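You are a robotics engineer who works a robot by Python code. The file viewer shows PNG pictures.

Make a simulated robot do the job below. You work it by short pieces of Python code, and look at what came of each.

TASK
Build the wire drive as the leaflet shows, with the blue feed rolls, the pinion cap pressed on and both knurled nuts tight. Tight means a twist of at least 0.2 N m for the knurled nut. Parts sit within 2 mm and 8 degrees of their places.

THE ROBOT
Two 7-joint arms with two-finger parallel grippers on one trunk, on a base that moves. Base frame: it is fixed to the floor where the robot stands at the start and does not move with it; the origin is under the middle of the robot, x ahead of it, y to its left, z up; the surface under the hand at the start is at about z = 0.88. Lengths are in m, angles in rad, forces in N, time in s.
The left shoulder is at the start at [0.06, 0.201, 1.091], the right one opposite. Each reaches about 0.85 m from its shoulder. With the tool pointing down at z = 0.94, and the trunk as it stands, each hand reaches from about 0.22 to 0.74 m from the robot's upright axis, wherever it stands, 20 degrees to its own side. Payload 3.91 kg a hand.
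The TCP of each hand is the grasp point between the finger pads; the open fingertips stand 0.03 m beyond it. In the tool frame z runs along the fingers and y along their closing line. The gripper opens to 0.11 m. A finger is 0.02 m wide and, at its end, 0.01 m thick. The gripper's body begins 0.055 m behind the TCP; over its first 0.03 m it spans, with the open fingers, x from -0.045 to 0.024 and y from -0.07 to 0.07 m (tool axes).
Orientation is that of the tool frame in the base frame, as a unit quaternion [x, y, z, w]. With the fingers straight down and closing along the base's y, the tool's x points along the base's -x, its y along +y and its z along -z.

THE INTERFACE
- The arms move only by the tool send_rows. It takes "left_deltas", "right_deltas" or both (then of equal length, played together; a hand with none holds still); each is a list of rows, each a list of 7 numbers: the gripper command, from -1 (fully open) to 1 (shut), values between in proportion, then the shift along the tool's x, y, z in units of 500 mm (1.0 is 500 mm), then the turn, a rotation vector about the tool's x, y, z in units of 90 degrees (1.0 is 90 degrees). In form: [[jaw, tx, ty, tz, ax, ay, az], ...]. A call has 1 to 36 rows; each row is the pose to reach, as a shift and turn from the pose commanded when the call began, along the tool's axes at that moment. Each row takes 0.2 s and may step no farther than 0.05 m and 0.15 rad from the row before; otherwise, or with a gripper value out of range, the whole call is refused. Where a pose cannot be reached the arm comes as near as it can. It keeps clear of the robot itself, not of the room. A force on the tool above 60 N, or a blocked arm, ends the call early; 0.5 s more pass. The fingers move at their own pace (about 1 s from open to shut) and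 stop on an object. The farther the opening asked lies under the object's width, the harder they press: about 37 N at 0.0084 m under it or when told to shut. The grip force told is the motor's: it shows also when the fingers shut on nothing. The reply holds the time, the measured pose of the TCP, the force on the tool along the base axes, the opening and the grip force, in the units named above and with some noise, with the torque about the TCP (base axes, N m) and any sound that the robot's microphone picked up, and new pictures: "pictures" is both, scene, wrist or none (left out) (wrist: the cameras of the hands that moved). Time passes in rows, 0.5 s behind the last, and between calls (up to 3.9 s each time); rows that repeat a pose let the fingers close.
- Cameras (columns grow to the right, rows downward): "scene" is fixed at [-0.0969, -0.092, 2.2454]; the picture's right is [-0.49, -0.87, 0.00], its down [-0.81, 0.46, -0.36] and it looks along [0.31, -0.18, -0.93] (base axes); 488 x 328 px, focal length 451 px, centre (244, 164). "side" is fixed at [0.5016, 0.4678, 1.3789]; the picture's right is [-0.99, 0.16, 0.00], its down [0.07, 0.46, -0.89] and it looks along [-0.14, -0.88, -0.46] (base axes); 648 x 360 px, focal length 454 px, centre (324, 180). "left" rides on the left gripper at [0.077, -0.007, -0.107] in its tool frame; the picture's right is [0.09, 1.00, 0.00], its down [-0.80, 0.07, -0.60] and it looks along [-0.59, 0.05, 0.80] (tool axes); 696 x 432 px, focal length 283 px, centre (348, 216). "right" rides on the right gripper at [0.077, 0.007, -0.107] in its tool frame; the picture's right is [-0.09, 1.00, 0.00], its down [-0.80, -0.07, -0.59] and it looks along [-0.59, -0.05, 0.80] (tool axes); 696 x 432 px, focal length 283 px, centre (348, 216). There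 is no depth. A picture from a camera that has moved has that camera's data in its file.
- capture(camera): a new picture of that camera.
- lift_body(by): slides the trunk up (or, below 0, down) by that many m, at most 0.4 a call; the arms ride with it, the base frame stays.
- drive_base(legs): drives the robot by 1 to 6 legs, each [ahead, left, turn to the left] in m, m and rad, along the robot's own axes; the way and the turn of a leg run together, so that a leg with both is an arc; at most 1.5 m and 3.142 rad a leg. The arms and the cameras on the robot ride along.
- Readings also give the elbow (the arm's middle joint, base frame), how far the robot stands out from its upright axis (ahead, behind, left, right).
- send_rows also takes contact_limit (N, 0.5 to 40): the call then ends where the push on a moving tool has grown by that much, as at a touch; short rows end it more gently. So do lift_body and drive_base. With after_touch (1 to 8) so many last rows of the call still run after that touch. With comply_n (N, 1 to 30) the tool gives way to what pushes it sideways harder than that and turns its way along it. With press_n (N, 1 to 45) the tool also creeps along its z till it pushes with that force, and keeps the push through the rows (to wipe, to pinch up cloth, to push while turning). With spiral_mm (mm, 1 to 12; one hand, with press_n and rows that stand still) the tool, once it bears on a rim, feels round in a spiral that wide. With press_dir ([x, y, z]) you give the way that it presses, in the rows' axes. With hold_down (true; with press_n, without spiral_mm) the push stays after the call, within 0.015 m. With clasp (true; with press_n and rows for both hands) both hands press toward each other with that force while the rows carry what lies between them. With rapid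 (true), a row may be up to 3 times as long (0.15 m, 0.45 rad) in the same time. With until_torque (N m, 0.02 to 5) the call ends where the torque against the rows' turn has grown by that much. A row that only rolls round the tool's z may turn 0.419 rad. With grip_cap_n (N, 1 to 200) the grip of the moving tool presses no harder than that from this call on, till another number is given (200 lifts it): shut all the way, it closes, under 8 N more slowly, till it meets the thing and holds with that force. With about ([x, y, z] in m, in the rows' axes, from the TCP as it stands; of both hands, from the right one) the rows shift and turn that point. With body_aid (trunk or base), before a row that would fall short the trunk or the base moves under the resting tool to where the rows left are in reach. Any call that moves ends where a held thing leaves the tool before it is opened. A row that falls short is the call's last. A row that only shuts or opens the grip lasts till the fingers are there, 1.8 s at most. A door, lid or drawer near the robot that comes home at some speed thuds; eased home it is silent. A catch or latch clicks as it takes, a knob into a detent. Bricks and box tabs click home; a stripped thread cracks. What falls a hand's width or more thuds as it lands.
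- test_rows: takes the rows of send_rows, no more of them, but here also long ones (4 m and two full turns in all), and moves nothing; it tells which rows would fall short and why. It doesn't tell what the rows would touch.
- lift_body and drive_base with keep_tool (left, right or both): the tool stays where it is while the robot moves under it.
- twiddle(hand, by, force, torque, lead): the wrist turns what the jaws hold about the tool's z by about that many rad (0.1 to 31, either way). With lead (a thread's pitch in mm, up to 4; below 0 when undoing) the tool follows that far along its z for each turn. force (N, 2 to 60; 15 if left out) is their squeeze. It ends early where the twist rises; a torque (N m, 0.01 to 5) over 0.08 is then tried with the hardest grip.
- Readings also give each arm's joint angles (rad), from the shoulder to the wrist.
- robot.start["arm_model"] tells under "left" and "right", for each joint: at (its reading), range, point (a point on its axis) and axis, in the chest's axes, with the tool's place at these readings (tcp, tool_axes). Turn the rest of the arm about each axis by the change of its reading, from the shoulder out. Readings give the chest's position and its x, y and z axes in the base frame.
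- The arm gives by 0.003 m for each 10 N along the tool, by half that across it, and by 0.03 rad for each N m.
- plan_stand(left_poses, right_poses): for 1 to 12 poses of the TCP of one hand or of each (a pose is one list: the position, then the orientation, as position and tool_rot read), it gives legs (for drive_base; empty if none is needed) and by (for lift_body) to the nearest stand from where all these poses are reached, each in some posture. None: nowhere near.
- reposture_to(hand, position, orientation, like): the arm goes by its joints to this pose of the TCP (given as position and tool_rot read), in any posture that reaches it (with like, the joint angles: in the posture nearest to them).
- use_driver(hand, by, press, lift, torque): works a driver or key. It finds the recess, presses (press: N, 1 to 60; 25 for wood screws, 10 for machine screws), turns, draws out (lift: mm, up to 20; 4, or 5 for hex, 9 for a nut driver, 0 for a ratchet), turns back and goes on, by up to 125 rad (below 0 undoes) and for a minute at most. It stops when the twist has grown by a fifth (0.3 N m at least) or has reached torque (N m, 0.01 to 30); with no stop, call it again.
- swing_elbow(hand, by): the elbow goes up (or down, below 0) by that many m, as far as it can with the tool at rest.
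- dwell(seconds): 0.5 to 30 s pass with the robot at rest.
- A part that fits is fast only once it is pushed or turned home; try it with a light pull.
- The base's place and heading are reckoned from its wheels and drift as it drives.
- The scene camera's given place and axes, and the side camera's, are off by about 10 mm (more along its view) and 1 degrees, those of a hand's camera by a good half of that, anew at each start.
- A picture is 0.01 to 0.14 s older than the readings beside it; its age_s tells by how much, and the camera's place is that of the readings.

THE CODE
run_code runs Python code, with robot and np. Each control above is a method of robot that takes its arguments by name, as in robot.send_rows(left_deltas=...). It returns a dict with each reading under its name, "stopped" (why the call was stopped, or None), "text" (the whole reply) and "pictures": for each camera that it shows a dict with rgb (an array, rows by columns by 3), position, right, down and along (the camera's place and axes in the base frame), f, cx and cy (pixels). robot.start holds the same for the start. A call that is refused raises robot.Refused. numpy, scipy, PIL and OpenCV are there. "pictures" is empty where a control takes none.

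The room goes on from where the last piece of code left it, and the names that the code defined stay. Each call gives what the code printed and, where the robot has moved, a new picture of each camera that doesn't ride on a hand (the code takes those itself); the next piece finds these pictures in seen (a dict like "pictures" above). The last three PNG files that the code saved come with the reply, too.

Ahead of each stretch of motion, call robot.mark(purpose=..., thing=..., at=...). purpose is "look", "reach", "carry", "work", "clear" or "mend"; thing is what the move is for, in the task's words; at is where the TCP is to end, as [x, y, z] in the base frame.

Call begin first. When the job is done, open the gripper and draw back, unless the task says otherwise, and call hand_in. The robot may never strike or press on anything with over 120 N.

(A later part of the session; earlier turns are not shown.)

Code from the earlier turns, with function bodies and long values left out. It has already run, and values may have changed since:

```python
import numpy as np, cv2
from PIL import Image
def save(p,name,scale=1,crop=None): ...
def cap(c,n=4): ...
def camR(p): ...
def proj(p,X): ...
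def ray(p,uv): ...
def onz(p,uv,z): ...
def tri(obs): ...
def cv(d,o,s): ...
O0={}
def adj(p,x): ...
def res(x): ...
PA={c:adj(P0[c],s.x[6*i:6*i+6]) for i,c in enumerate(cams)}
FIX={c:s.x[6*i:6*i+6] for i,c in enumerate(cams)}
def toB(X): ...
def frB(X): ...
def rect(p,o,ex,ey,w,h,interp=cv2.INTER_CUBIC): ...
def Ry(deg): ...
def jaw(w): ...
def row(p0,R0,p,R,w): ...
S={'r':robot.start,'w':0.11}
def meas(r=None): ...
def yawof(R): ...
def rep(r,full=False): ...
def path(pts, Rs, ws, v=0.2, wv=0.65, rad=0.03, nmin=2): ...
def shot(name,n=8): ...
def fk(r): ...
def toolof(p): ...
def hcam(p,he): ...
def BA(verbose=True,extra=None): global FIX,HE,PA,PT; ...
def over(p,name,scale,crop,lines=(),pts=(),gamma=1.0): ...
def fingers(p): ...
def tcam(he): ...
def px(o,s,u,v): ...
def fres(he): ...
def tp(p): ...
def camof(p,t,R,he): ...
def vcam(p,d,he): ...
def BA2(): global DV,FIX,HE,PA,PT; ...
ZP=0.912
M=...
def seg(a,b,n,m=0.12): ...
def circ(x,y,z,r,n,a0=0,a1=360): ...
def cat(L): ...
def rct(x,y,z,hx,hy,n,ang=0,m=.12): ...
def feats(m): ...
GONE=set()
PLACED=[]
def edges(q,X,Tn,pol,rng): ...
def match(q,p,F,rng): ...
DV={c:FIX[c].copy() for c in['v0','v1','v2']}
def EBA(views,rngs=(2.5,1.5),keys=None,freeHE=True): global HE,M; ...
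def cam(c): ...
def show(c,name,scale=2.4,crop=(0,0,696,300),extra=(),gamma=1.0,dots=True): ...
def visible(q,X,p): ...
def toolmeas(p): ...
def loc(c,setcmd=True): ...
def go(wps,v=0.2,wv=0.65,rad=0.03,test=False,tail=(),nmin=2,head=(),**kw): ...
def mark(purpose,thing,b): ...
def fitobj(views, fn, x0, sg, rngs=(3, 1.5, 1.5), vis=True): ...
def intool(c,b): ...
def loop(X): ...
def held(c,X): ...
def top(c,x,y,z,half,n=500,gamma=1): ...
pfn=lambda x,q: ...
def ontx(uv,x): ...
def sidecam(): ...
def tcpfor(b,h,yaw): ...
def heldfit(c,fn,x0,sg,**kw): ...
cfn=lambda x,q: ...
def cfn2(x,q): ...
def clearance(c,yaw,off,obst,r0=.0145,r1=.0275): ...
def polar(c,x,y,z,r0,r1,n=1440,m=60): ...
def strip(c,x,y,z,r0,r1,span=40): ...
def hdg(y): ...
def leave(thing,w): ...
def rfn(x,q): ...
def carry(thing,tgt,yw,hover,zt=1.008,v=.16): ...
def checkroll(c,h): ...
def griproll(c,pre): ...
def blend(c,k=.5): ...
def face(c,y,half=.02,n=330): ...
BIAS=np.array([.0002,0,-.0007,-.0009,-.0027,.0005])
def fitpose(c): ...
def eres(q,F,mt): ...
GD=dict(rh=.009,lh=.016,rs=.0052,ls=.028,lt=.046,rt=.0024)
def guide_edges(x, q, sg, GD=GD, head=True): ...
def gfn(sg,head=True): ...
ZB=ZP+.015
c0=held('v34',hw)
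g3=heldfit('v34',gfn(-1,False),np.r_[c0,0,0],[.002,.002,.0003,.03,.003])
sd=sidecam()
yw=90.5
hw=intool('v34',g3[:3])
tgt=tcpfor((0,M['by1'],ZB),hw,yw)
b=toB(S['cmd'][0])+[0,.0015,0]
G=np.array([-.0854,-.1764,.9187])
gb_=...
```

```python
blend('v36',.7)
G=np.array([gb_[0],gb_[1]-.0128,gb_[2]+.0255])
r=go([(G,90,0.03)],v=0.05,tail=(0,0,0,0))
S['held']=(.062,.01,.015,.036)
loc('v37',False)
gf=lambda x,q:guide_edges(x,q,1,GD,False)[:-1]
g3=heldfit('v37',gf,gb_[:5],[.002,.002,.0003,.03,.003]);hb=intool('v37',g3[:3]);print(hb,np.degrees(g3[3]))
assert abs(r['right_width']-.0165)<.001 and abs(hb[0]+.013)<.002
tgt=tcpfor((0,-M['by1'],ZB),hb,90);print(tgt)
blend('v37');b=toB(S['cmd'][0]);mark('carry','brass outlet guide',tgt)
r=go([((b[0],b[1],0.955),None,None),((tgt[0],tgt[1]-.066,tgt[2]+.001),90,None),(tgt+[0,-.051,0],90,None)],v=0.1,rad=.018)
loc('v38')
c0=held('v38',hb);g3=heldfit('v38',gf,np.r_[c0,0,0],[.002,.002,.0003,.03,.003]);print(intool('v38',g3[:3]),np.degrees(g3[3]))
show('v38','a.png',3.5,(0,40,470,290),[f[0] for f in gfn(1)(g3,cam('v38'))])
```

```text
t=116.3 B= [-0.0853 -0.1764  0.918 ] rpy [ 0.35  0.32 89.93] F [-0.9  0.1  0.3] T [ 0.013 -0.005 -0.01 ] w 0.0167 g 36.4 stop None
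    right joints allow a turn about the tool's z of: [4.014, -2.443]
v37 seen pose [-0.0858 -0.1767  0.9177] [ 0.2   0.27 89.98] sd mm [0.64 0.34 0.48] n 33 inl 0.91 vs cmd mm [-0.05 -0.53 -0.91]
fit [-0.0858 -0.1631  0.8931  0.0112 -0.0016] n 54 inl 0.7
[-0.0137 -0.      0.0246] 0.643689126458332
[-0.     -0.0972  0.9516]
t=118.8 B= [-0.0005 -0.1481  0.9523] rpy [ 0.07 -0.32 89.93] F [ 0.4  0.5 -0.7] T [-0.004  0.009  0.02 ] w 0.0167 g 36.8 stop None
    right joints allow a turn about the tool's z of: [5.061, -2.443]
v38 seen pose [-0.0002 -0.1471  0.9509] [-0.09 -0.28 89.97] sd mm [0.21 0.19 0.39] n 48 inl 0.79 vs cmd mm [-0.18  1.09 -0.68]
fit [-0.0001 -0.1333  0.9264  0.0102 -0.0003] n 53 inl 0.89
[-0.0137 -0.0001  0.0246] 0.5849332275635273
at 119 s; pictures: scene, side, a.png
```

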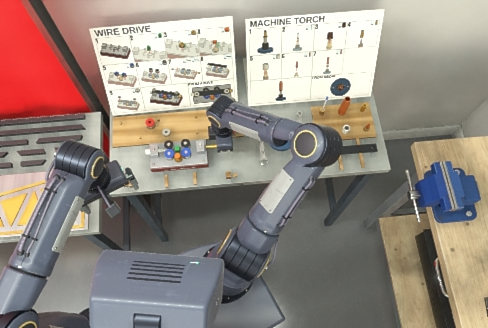

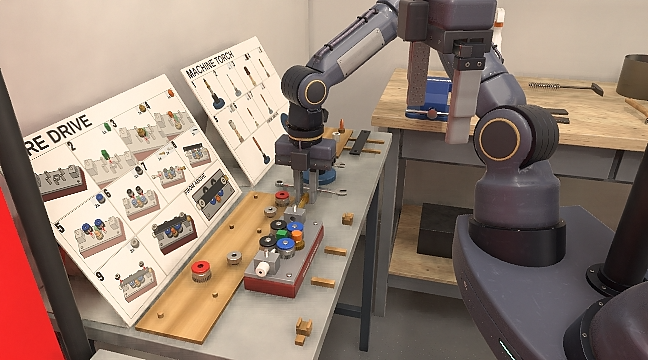

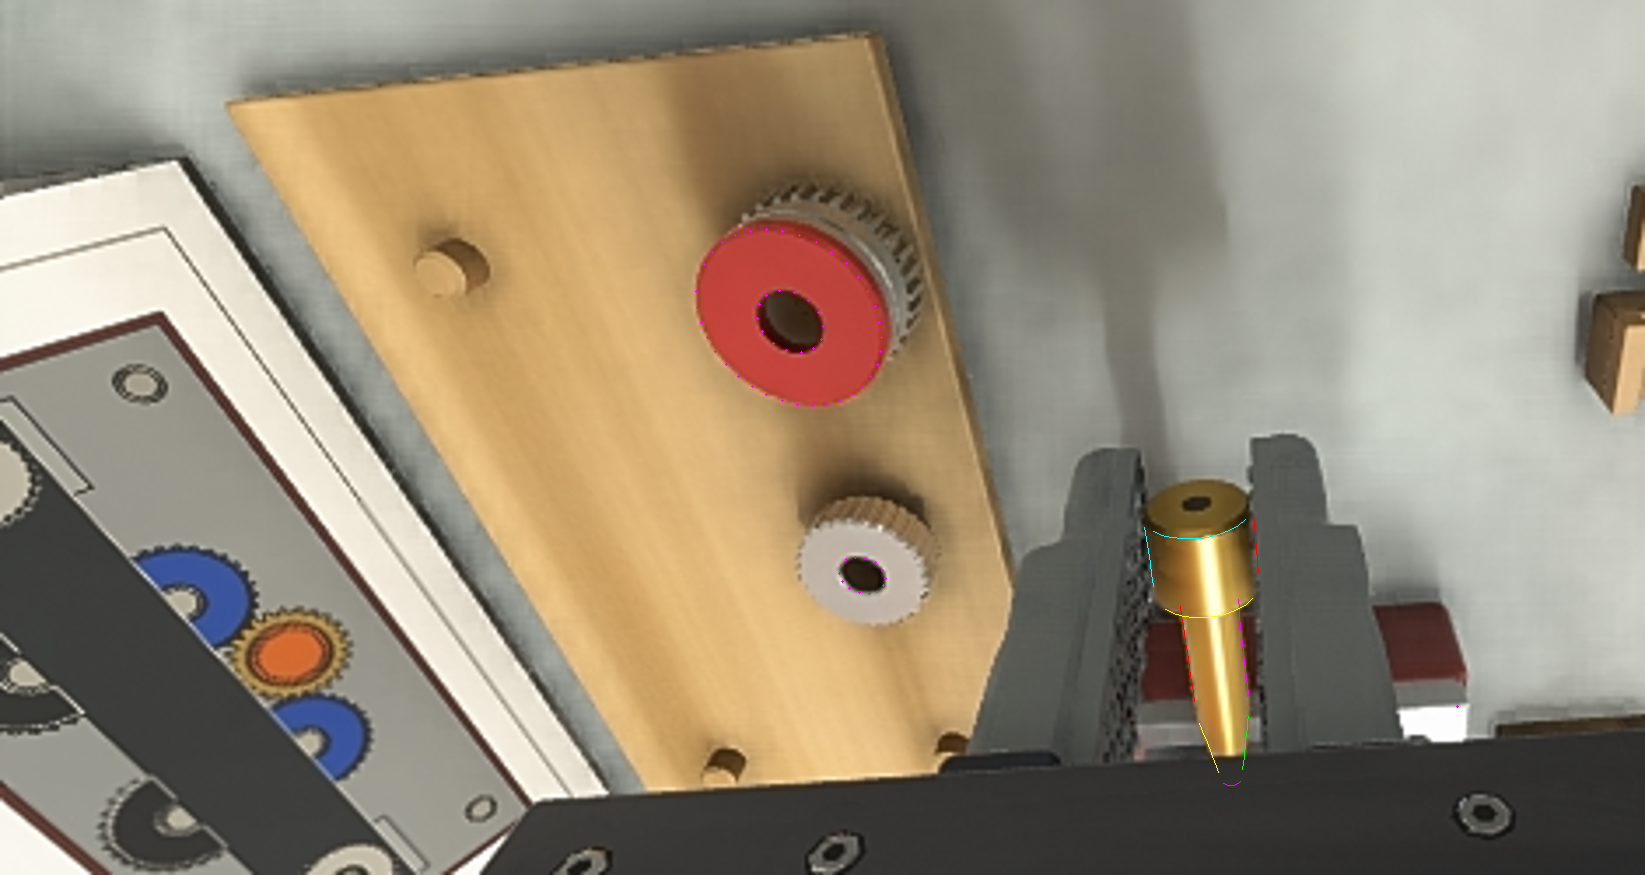

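```python
yw=89.5;tgt=tcpfor((0,-M['by1'],ZB+.0001),hb,yw)
r=go([(tgt+[0,-.04,0],yw,None),(tgt+[0,.0015,0],yw,None)],v=0.018,rad=.003,contact_limit=8)
loc('v39',False)
print('shoulder',held('v39',hb))
show('v39','a.png',3.5,(60,40,530,290))
sc=adj(cap('scene',8),FIX['scene']);sd=sidecam()
save(sd,'b.png',12,(290,95,400,170))
Image.fromarray(np.hstack([top(c,-.04,-.555,.895,.11,700) for c in[PA['scene'],PA['side']]])).save('c.png')
```

```text
t=122.6 B= [-0.0007 -0.0969  0.9534] rpy [ 0.09  0.35 89.36] F [-0.2 -0.8 -4. ] T [-0.098  0.001  0.01 ] w 0.0167 g 36.8 stop None
    right joints allow a turn about the tool's z of: [4.887, -2.618]
v39 seen pose [-0.0004 -0.0966  0.9519] [-0.03  0.3  89.4 ] sd mm [0.07 0.07 0.11] n 80 inl 0.9 vs cmd mm [-0.19 -0.88  0.23]
shoulder [-0.0002 -0.083   0.9273]
at 123 s; pictures: scene, side, a.png, b.png, c.png
```

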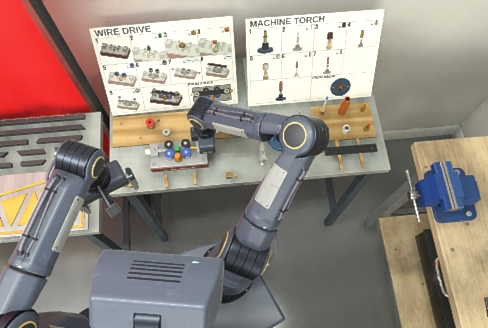

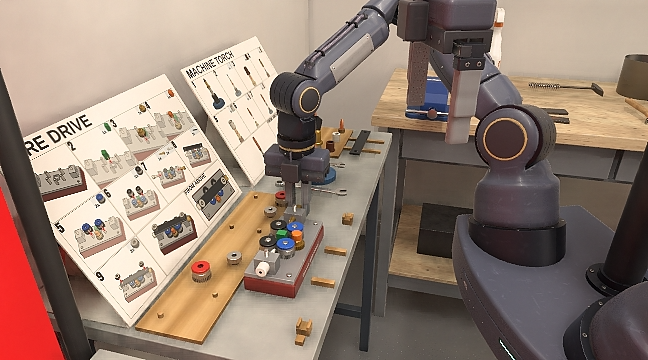

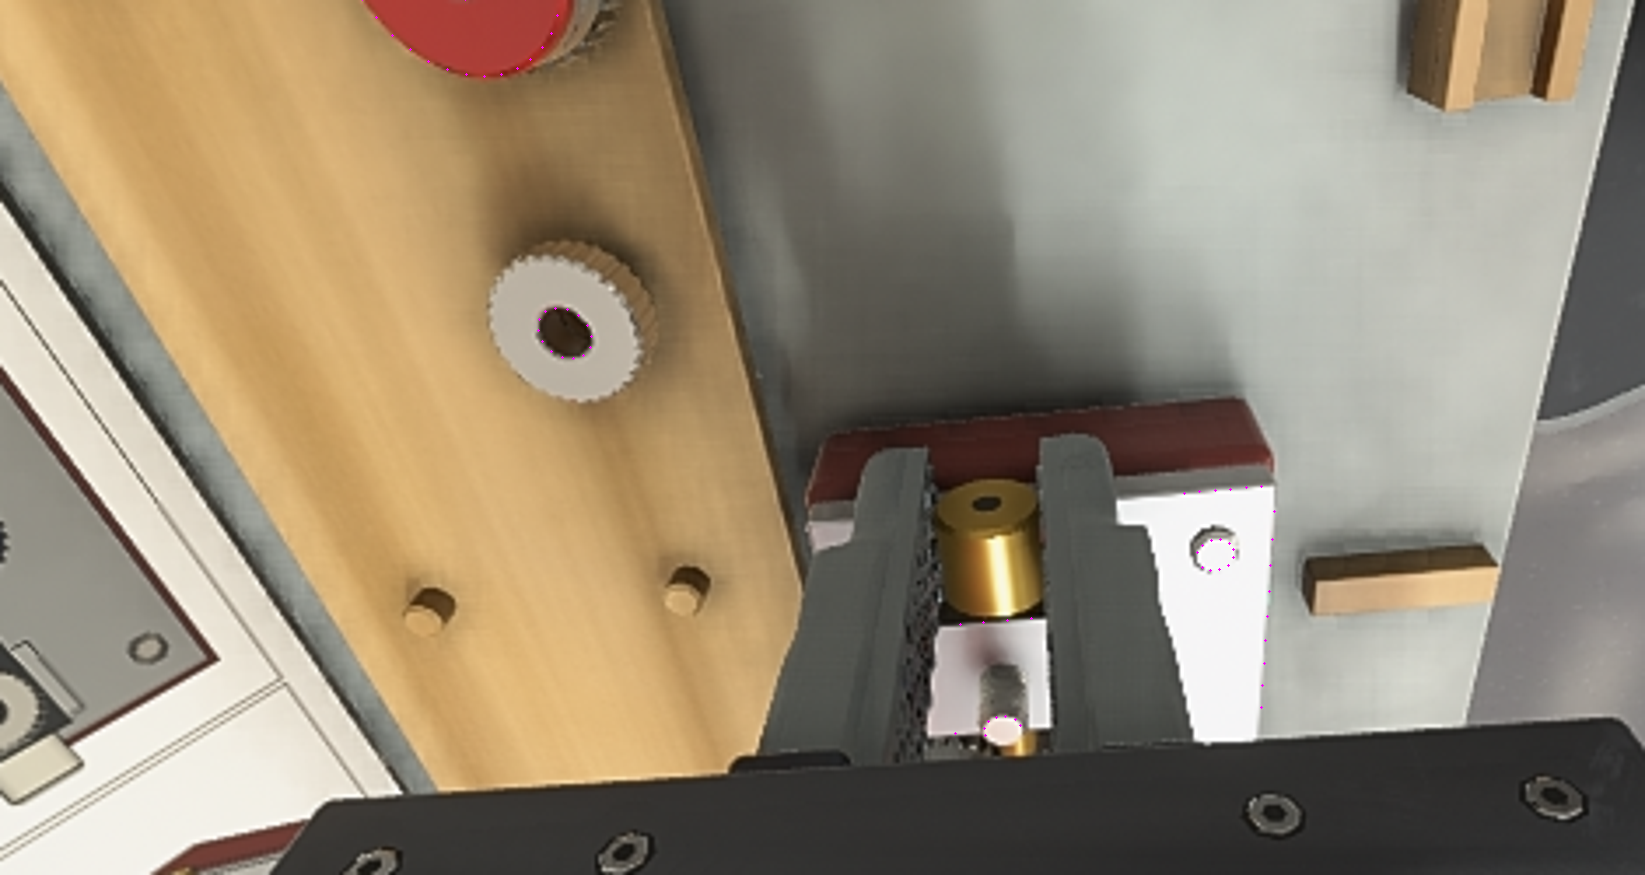

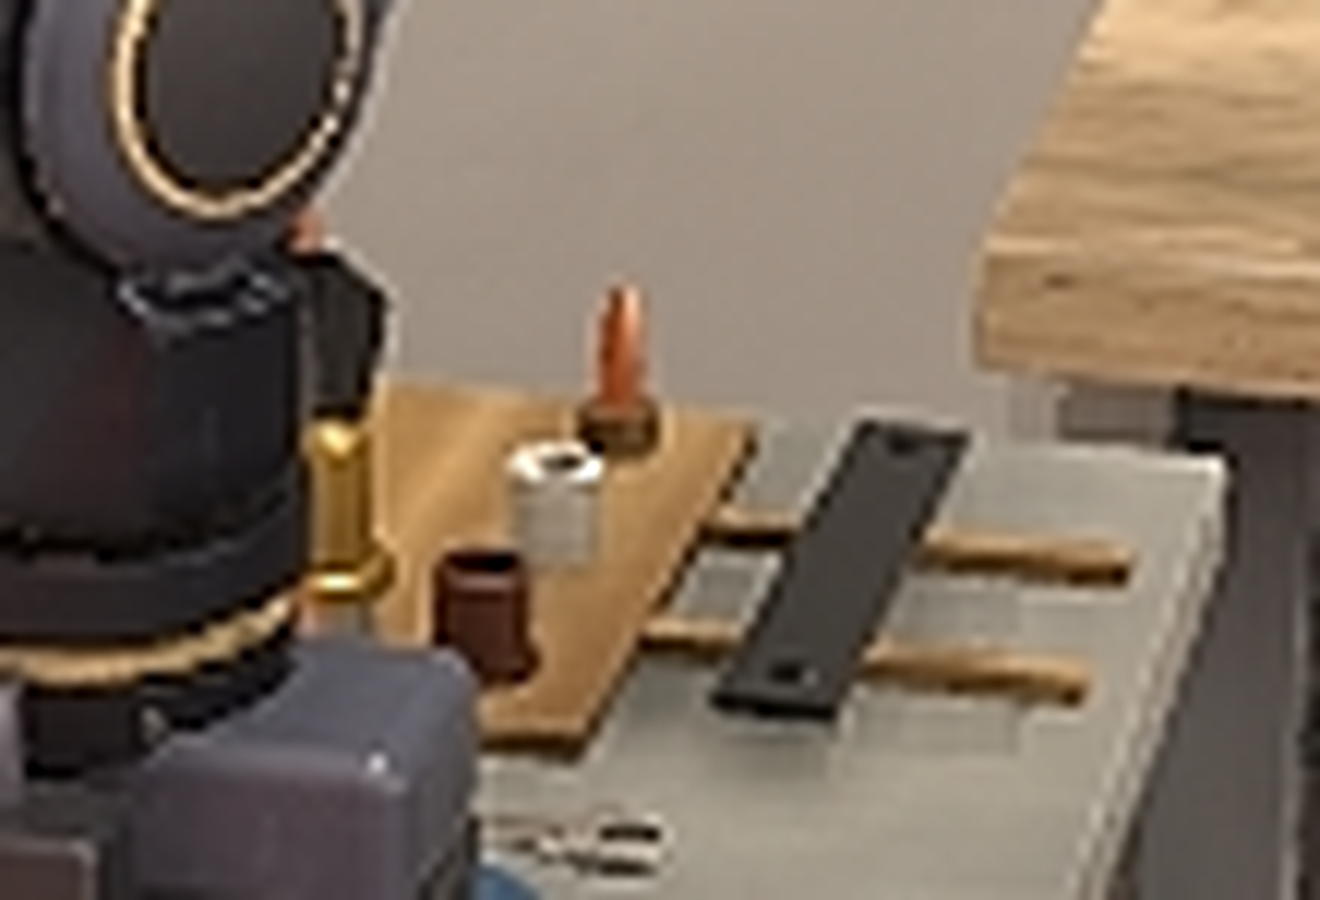

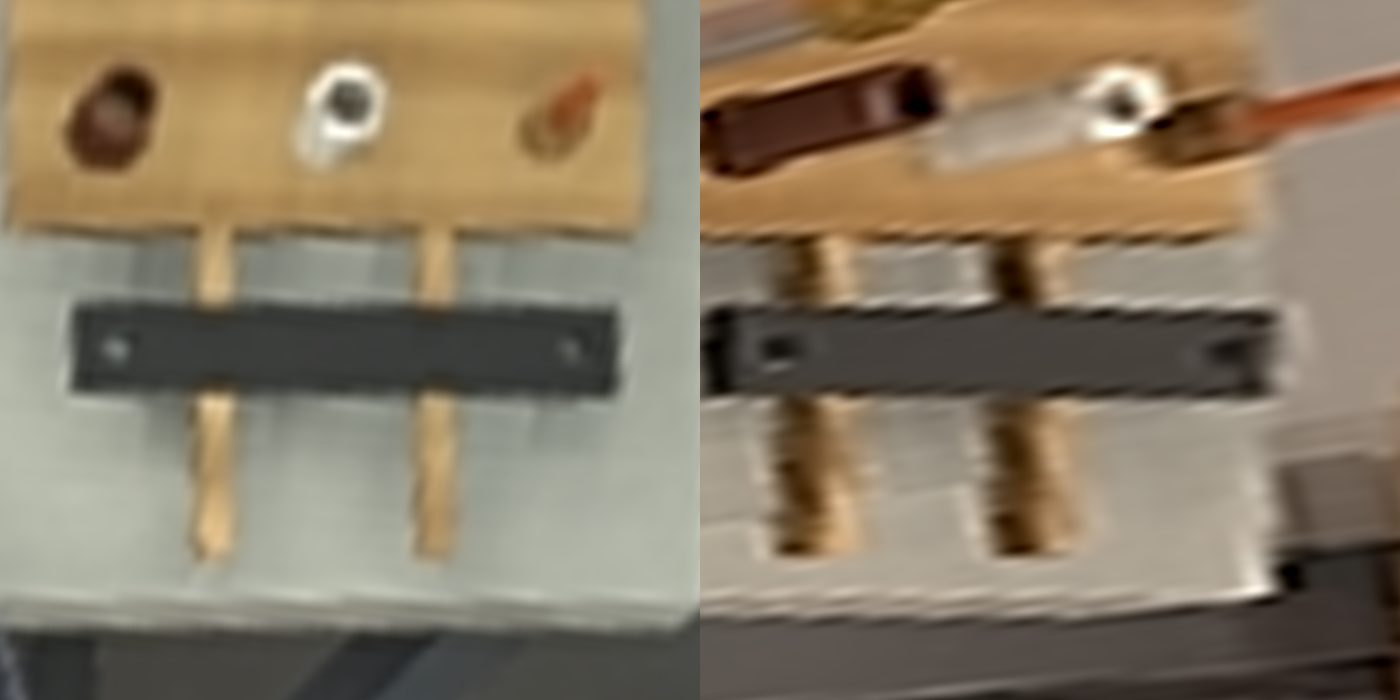

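```python
print('torch tip',toB(tri([(PA['side'],(796/2.5,296/2.5)),(cam('v0'),(407/2,213/2))])))
print('hole L',toB(tri([(PA['side'],(290+790/12,95+672/12)),(PA['scene'],O0['scene']['barL'])])),'hole R',toB(tri([(PA['side'],(290+906/12,95+443/12)),(PA['scene'],O0['scene']['barR'])])))
print('tip part',toB(tri([(PA['side'],(290+622/12,95+287/12)),(PA['scene'],(80+1447/5,5+597/5))])))
b=toB(S['cmd'][0]);G=np.array([-.04,-.6,.917])
wp=[((b[0],b[1]-.003,1.01),None,0.027),((-.05,-.25,1.03),90,.04),((G[0],G[1],1.02),90,0.042),((G[0],G[1],0.955),90,0.042)]
go(wp,v=0.2,rad=.035,test=True)
```

```text
torch tip [ 0.0192 -0.3247  1.0294]
hole L [-0.0379 -0.483   0.8897] hole R [-0.0385 -0.6266  0.89  ]
tip part [ 0.0315 -0.6208  0.9248]
19 every row is in reach
at 123 s; pictures: scene, side
```

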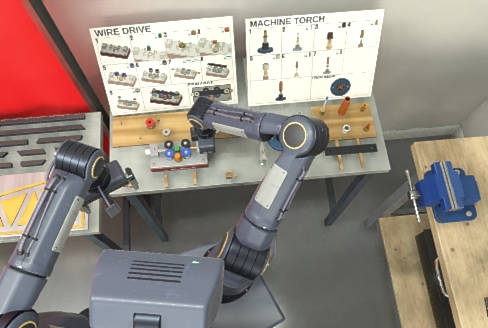

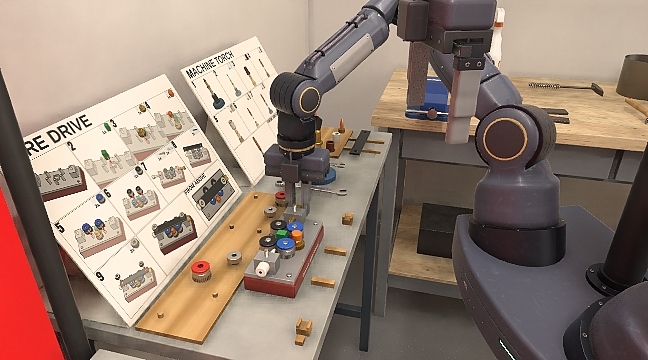

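```python
b=toB(S['cmd'][0])+[0,-.0007,-.0008];mark('clear','brass outlet guide',b)
r=go([(b,None,None)],v=.02,tail=(.027,.027));S['held']=None
PLACED.append((0,-.07,(.006,.033),ZB-.006,ZB+.006));PLACED.append((0,-.092,(.01,.009),ZB-.01,ZB+.01))
G=np.array([-.0385,-.601,.917]);mark('reach','black bar',G)
r=go([((b[0],b[1]-.003,1.012),None,0.027),((-.062,-.26,1.035),90,.036),((G[0]-.005,G[1]+.02,1.03),90,0.042),((G[0],G[1],0.992),90,0.042)],v=0.2,rad=.035)
loc('v40',False)
show('v40','a.png',2.4)
Image.fromarray(top('v40',-.04,-.555,.891,.1,1400)[450:950]).save('b.png')
```

```text
t=123.8 B= [-0.0001 -0.097   0.9534] rpy [ 0.22  0.13 89.36] F [0.3 0.3 0.3] T [ 0.013 -0.005  0.01 ] w 0.0265 g 0.0 stop None
    right joints allow a turn about the tool's z of: [4.887, -2.618]
t=128.3 B= [-0.0387 -0.6015  0.9938] rpy [ 0.35 -0.09 89.93] F [ 0.8  0.  -0.3] T [0.019 0.03  0.01 ] w 0.0427 g 0.0 stop None
    right joints allow a turn about the tool's z of: [5.585, -0.873]
v40 seen pose [-0.0385 -0.601   0.9922] [ 0.14 -0.1  89.97] sd mm [0.75 0.97 0.55] n 5 inl 1.0 vs cmd mm [ 0.01 -0.01  0.25]
at 128 s; pictures: scene, side, a.png, b.png
```

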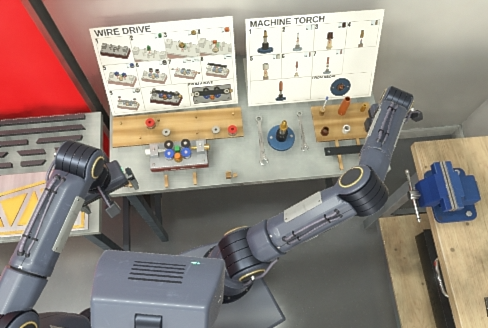

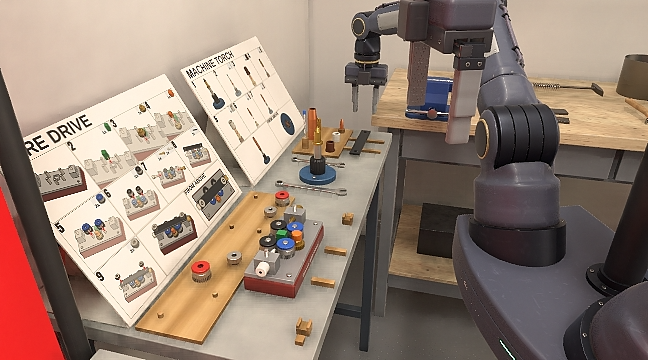

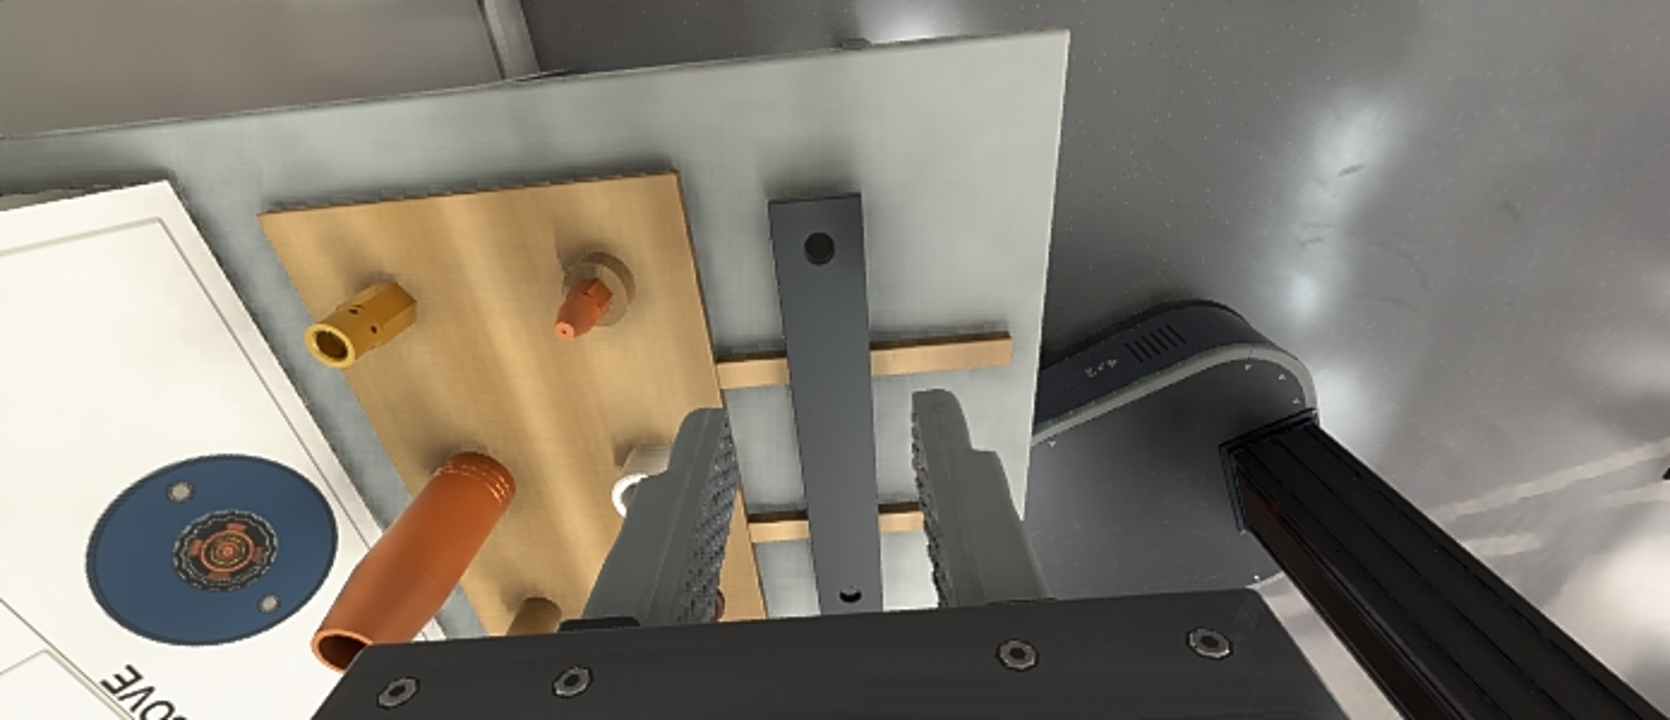

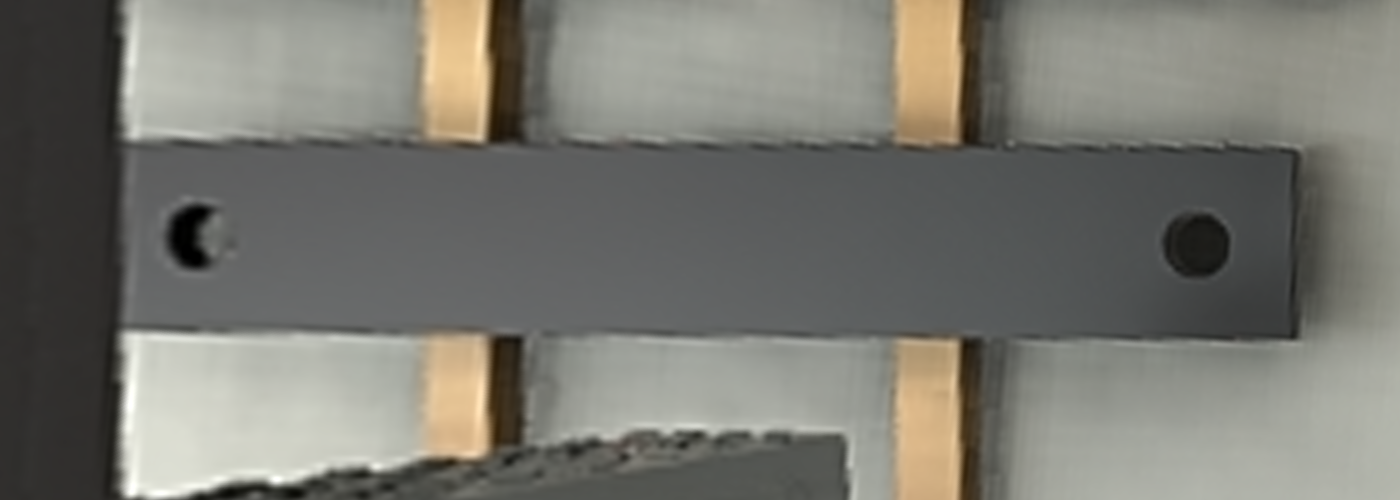

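```python
def barfn(far):
    def f(x,q):
        # x: near (right) hole xyz, yaw, half width, hole radius, end distance, pitch
        a=np.array([-np.sin(x[3]),np.cos(x[3]),x[7]]);n=np.array([np.cos(x[3]),np.sin(x[3]),0]);c=np.array(x[:3]);L=.15 if far else .075
        F=[circ(*c,x[5],20)+(0,),seg(c-a*x[6]+n*x[4],c+a*L+n*x[4],40,.02)+(0,),seg(c-a*x[6]-n*x[4],c+a*L-n*x[4],40,.02)+(0,),seg(c-a*x[6]-n*x[4],c-a*x[6]+n*x[4],8)+(0,)]
        if far: F.append(circ(*(c+a*2*M['ty']),x[5],14,0,180)+(0,))
        return F
    return f
bx=fitobj(['v40'],barfn(True),(-.0392,-.6256,.8897,np.radians(-.45),.0134,.0048,.0145,0),np.array([.002,.002,.002,.03,.001,.001,.001,.001]),vis=False)
ya=90+np.degrees(bx[3]);G=np.array([bx[0]+.0002,bx[1]+.0237,bx[2]+.0245])
r=go([(G+[0,0,.011],ya,.04)],v=.1)
p=shot('v41');p['gone']=set(GONE);p['placed']=[];p['held']=None;p['cmd']=S['cmd'];DV['v41']=BIAS.copy()
b2=fitobj(['v41'],barfn(False),bx,np.array([.002,.002,.002,.03,.00002,.0001,.0002,.001]));print(toB(cam('v41')['T'][0]),intool('v41',b2[:3]))
show('v41','a.png',3.5,(110,40,580,290),[f[0] for f in barfn(False)(b2,0)]+[loop(rct(b2[0]+s*.025,b2[1]+.0237,b2[2]-.0045,.005,.01,2,0,0)[0]) for s in(1,-1)])
```

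```text
fit [-0.039  -0.6253  0.8887 -0.0078  0.0141  0.0048  0.0136 -0.    ] n 121 inl 0.94
t=129.7 B= [-0.0398 -0.603   0.926 ] rpy [ 0.41  0.01 89.42] F [-0.  -0.4 -1.2] T [0.001 0.022 0.01 ] w 0.0396 g 0.2 stop None
    right joints allow a turn about the tool's z of: [5.585, -1.047]
fit [-0.0387 -0.6246  0.8874 -0.0078  0.0141  0.0048  0.0137 -0.    ] n 105 inl 0.9
[-0.0389 -0.6022  0.9249] [ 0.0224 -0.0006  0.0376]
at 130 s; pictures: scene, side, a.png
```

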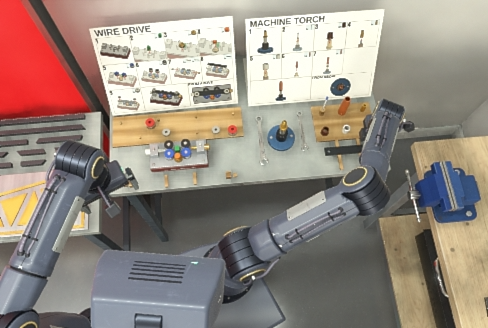

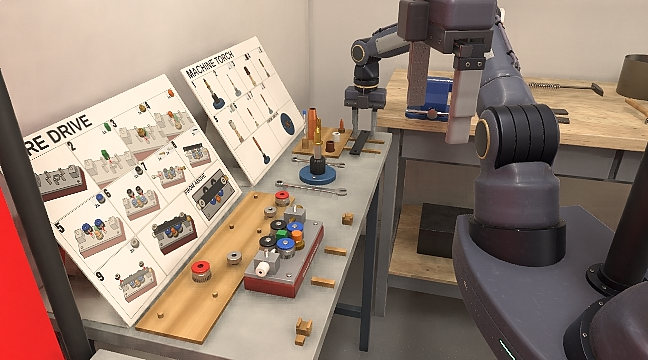

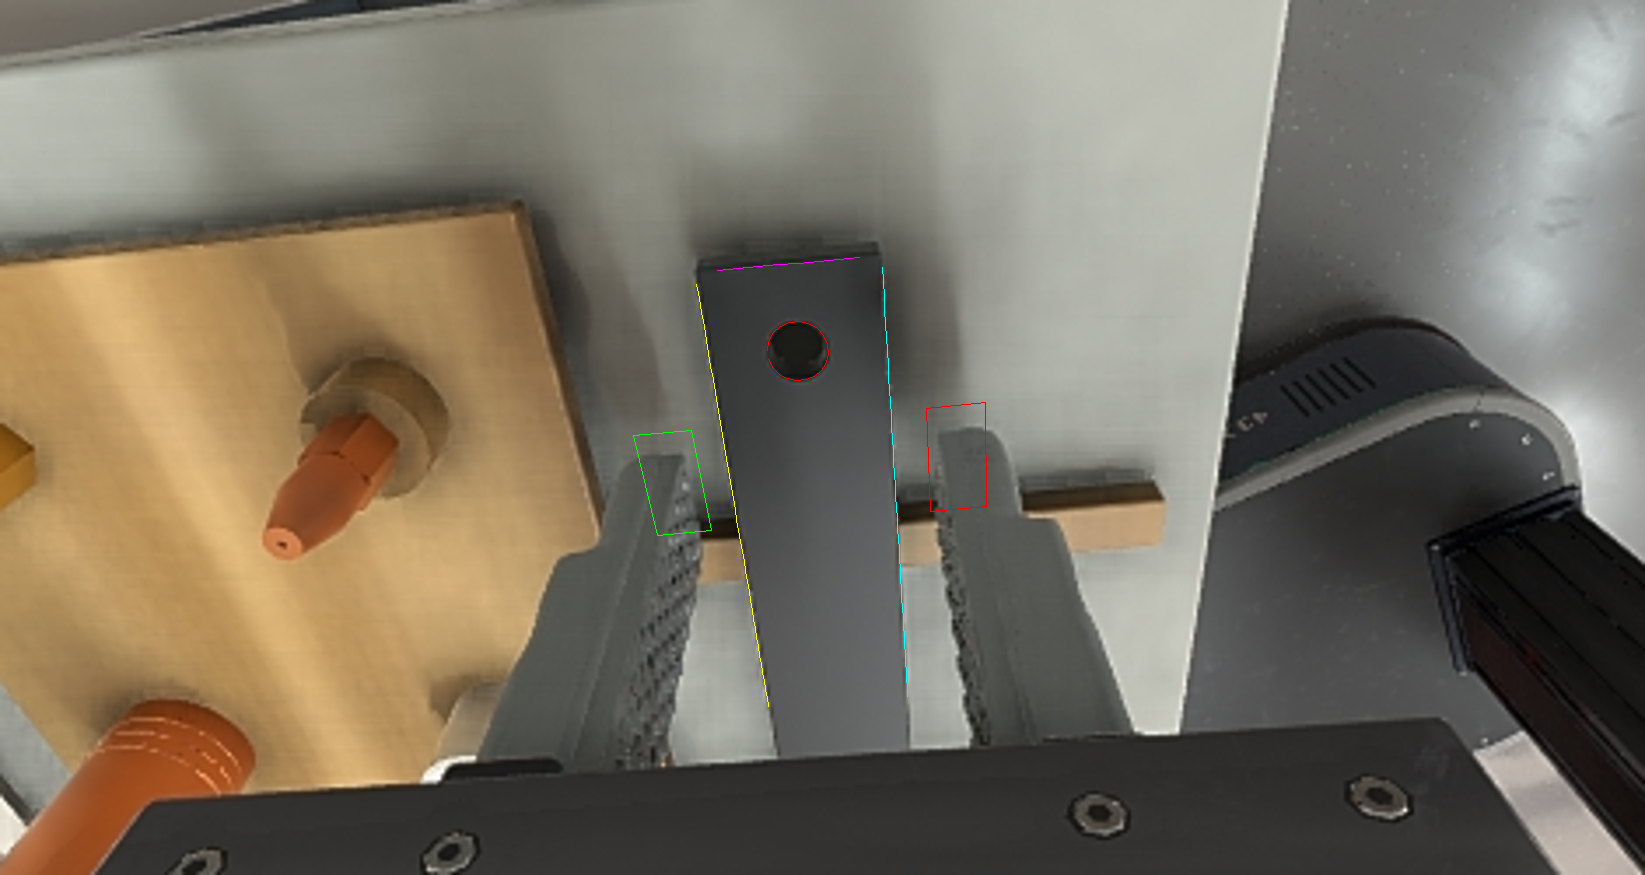

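```python
S['cmd']=cam('v41')['T']
G=np.array([b2[0],b2[1]+.0233,.8879+.0245])
r=go([(G,ya,.04)],v=.025,contact_limit=5)
assert not r['stopped']
r=go([],head=(0,0,0))
S['held']=(.135,.016,.022,.032)
p=shot('v42');p['gone']=set(GONE);p['placed']=[];p['held']=None;p['cmd']=S['cmd'];DV['v42']=BIAS.copy()
b3=fitobj(['v42'],barfn(False),b2,np.array([.002,.002,.001,.03,.00002,.0001,.0002,.001]));print(toB(cam('v42')['T'][0]),yawof(cam('v42')['T'][1]),intool('v42',b3[:3]),np.degrees(b3[3]))
show('v42','a.png',3.5,(110,40,580,290),[f[0] for f in barfn(False)(b3,0)])
```

```text
t=131.2 B= [-0.0396 -0.6016  0.9144] rpy [ 0.06  0.1  89.52] F [ 0.2 -0.1 -0.1] T [-0.041 -0.007 -0.01 ] w 0.0396 g 0.0 stop None
    right joints allow a turn about the tool's z of: [5.76, -1.047]
t=132.4 B= [-0.0395 -0.6011  0.9143] rpy [ 0.16  0.03 89.52] F [ 0.3 -0.1  0.1] T [-0.001 -0.022  0.03 ] w 0.0275 g 36.9 stop None
    right joints allow a turn about the tool's z of: [5.76, -1.047]
fit [-0.0392 -0.6253  0.887  -0.0136  0.014   0.0048  0.0137 -0.    ] n 58 inl 0.81
[-0.0391 -0.6008  0.9127] [ 0.0028  0.0481 89.5283] [ 0.0245 -0.0002  0.0257] -0.7766795532015248
at 132 s; pictures: scene, side, a.png
```

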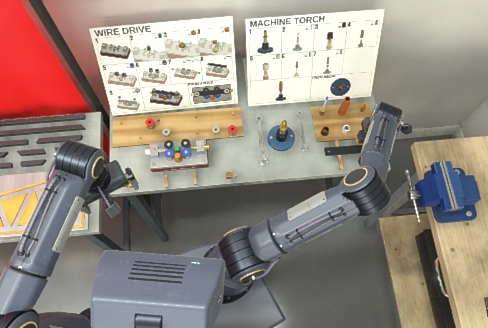

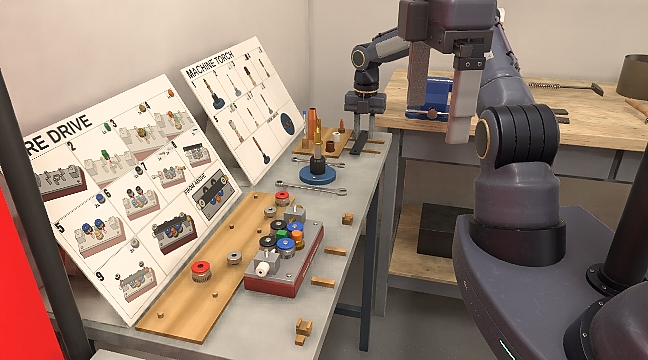

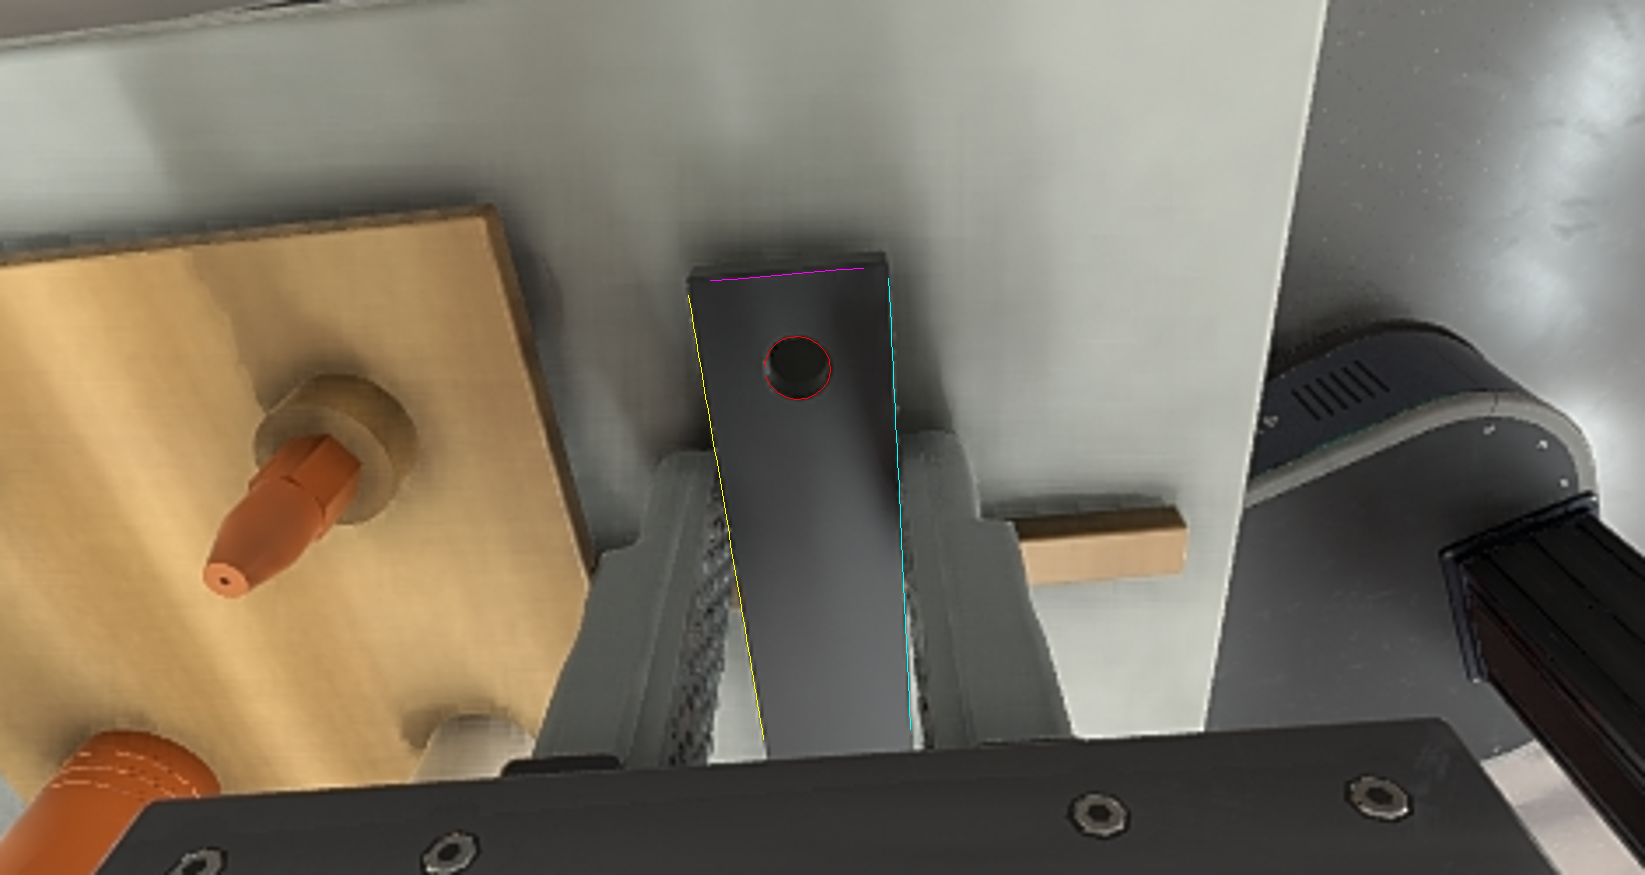

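```python
hbar=intool('v42',b3[:3]);yw=90.3
tgt=tcpfor((0,-M['ty'],ZP+M['bz']+.0045),hbar,yw);print(tgt)
b=toB(S['cmd'][0]);mark('carry','black bar',tgt)
r=go([((b[0]-.002,b[1],0.945),None,None)],v=.08)
p=shot('v43');p['gone']=set(GONE);p['placed']=[];p['held']=None;p['cmd']=S['cmd'];DV['v43']=BIAS.copy()
x0=b3.copy();x0[:3]=held('v43',hbar)
b4=fitobj(['v43'],barfn(False),x0,np.array([.002,.002,.001,.03,.00002,.0001,.0002,.05]));print(yawof(cam('v43')['T'][1]),intool('v43',b4[:3]),np.degrees(b4[[3,7]]))
show('v43','a.png',3,(110,40,580,290),[f[0] for f in barfn(False)(b4,0)])
save(sidecam(),'b.png',10,(320,95,400,170))
```

```text
[-0.0003 -0.0474  0.9681]
t=133.8 B= [-0.0427 -0.601   0.947 ] rpy [ 0.12  0.19 89.52] F [-0.8  1.  -1.5] T [-0.09  -0.018 -0.03 ] w 0.0275 g 37.1 stop None
    right joints allow a turn about the tool's z of: [5.585, -1.047]
fit [-0.0412 -0.6258  0.9198 -0.0127  0.014   0.0049  0.0138  0.0001] n 62 inl 0.89
[-0.049   0.2034 89.5278] [ 0.0246 -0.0002  0.0255] [-0.7263  0.0046]
at 134 s; pictures: scene, side, a.png, b.png
```

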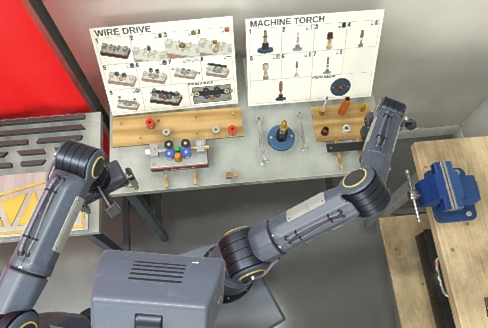

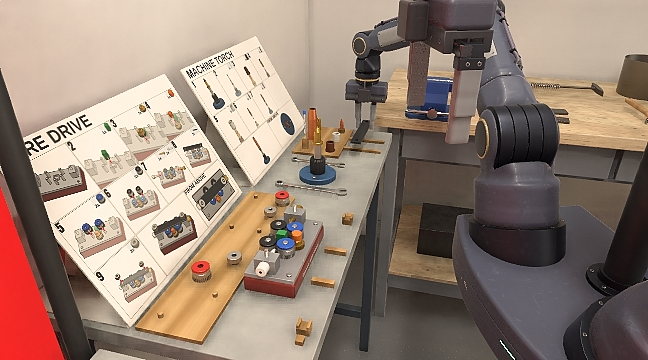

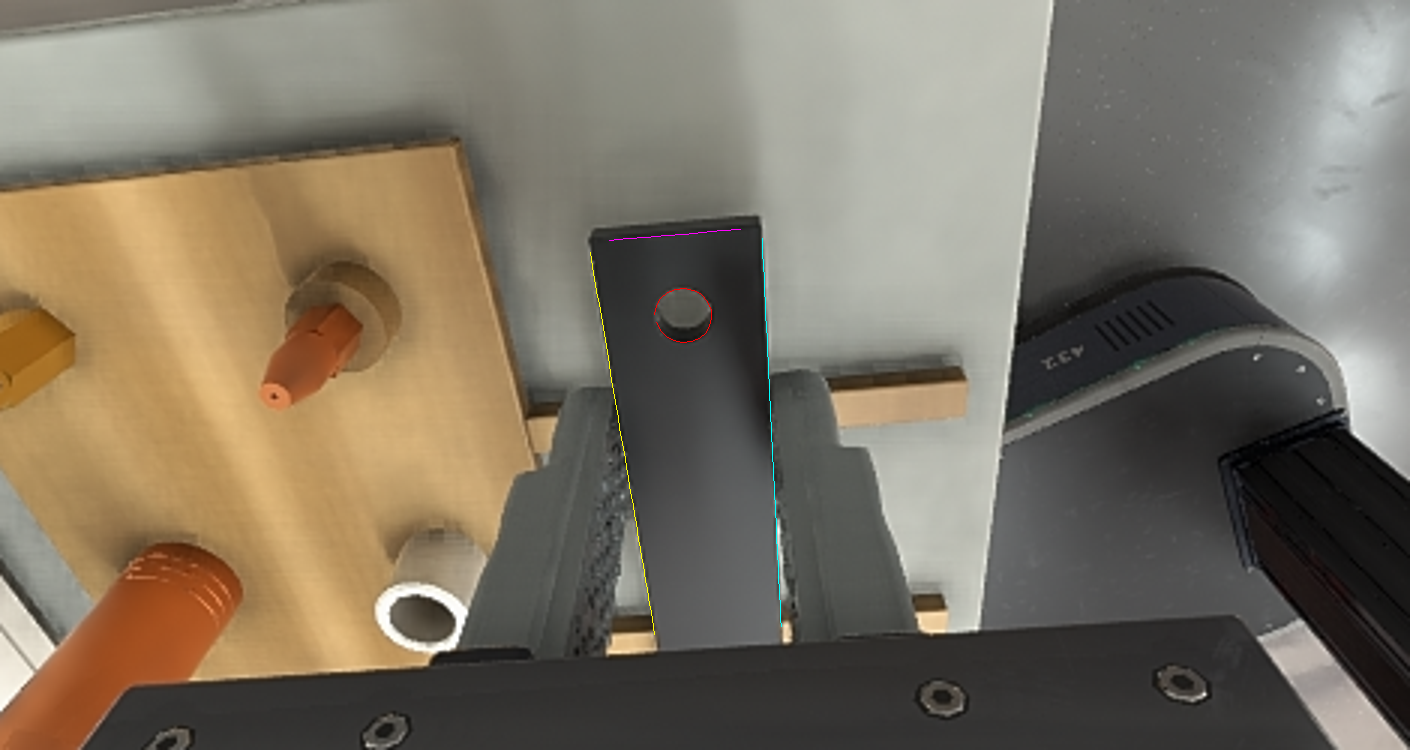

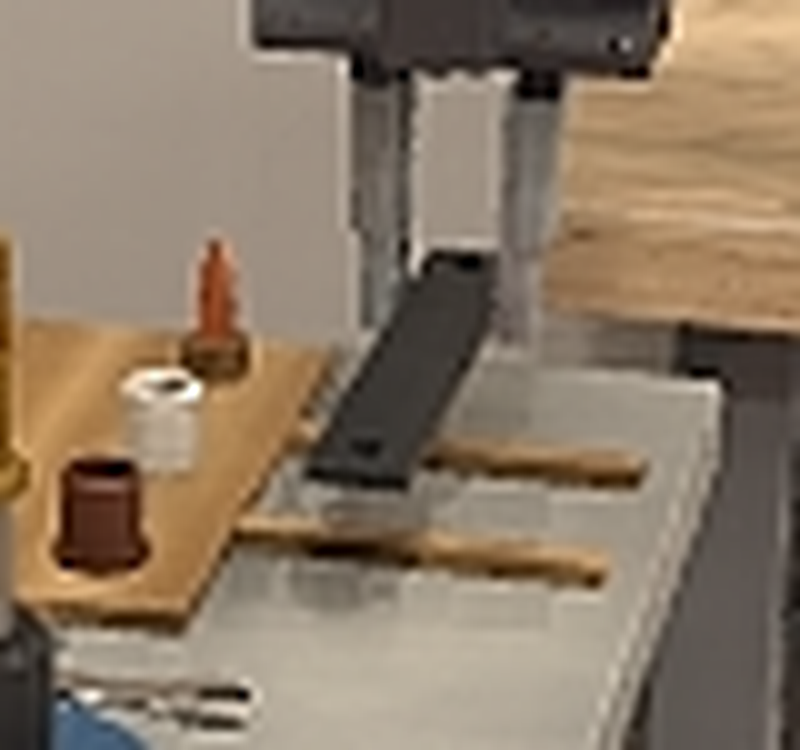

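```python
r=go([((-.055,-.57,1.025),yw,None),((-.06,-.24,1.032),yw,None),((tgt[0],tgt[1],1.02),yw,None),(tgt+[0,0,.019],yw,None)],v=.16,rad=.035)
S['held']=(.04,.016,.022,.032)
loc('v44')
x0=b3.copy();x0[:3]=held('v44',hbar);x0[3]=0
b4=fitobj(['v44'],barfn(False),x0,np.array([.002,.002,.0004,.03,.00002,.0001,.0002,.05]),rngs=(1.5,1.2));print(intool('v44',b4[:3]),np.degrees(b4[[3,7]]))
show('v44','a.png',3.5,(110,40,580,290),[f[0] for f in barfn(False)(b4,0)])
save(sidecam(),'b.png',10,(225,185,345,305))
```

```text
t=138.8 B= [-0.0021 -0.046   0.9885] rpy [-0.03  0.16 90.44] F [ 0.5 -0.8 -2.4] T [-0.109 -0.026  0.01 ] w 0.0275 g 36.9 stop None
    right joints allow a turn about the tool's z of: [3.84, -2.618]
v44 seen pose [-0.0012 -0.0467  0.9875] [-0.17  0.19 90.53] sd mm [0.09 0.1  0.23] n 72 inl 0.67 vs cmd mm [-0.83  0.65  0.44]
fit [-0.0007 -0.0714  0.9621  0.0126  0.0141  0.0048  0.014   0.0418] n 62 inl 0.82
[ 0.0246 -0.0001  0.0255] [0.7195 2.3958]
at 139 s; pictures: scene, side, a.png, b.png
```

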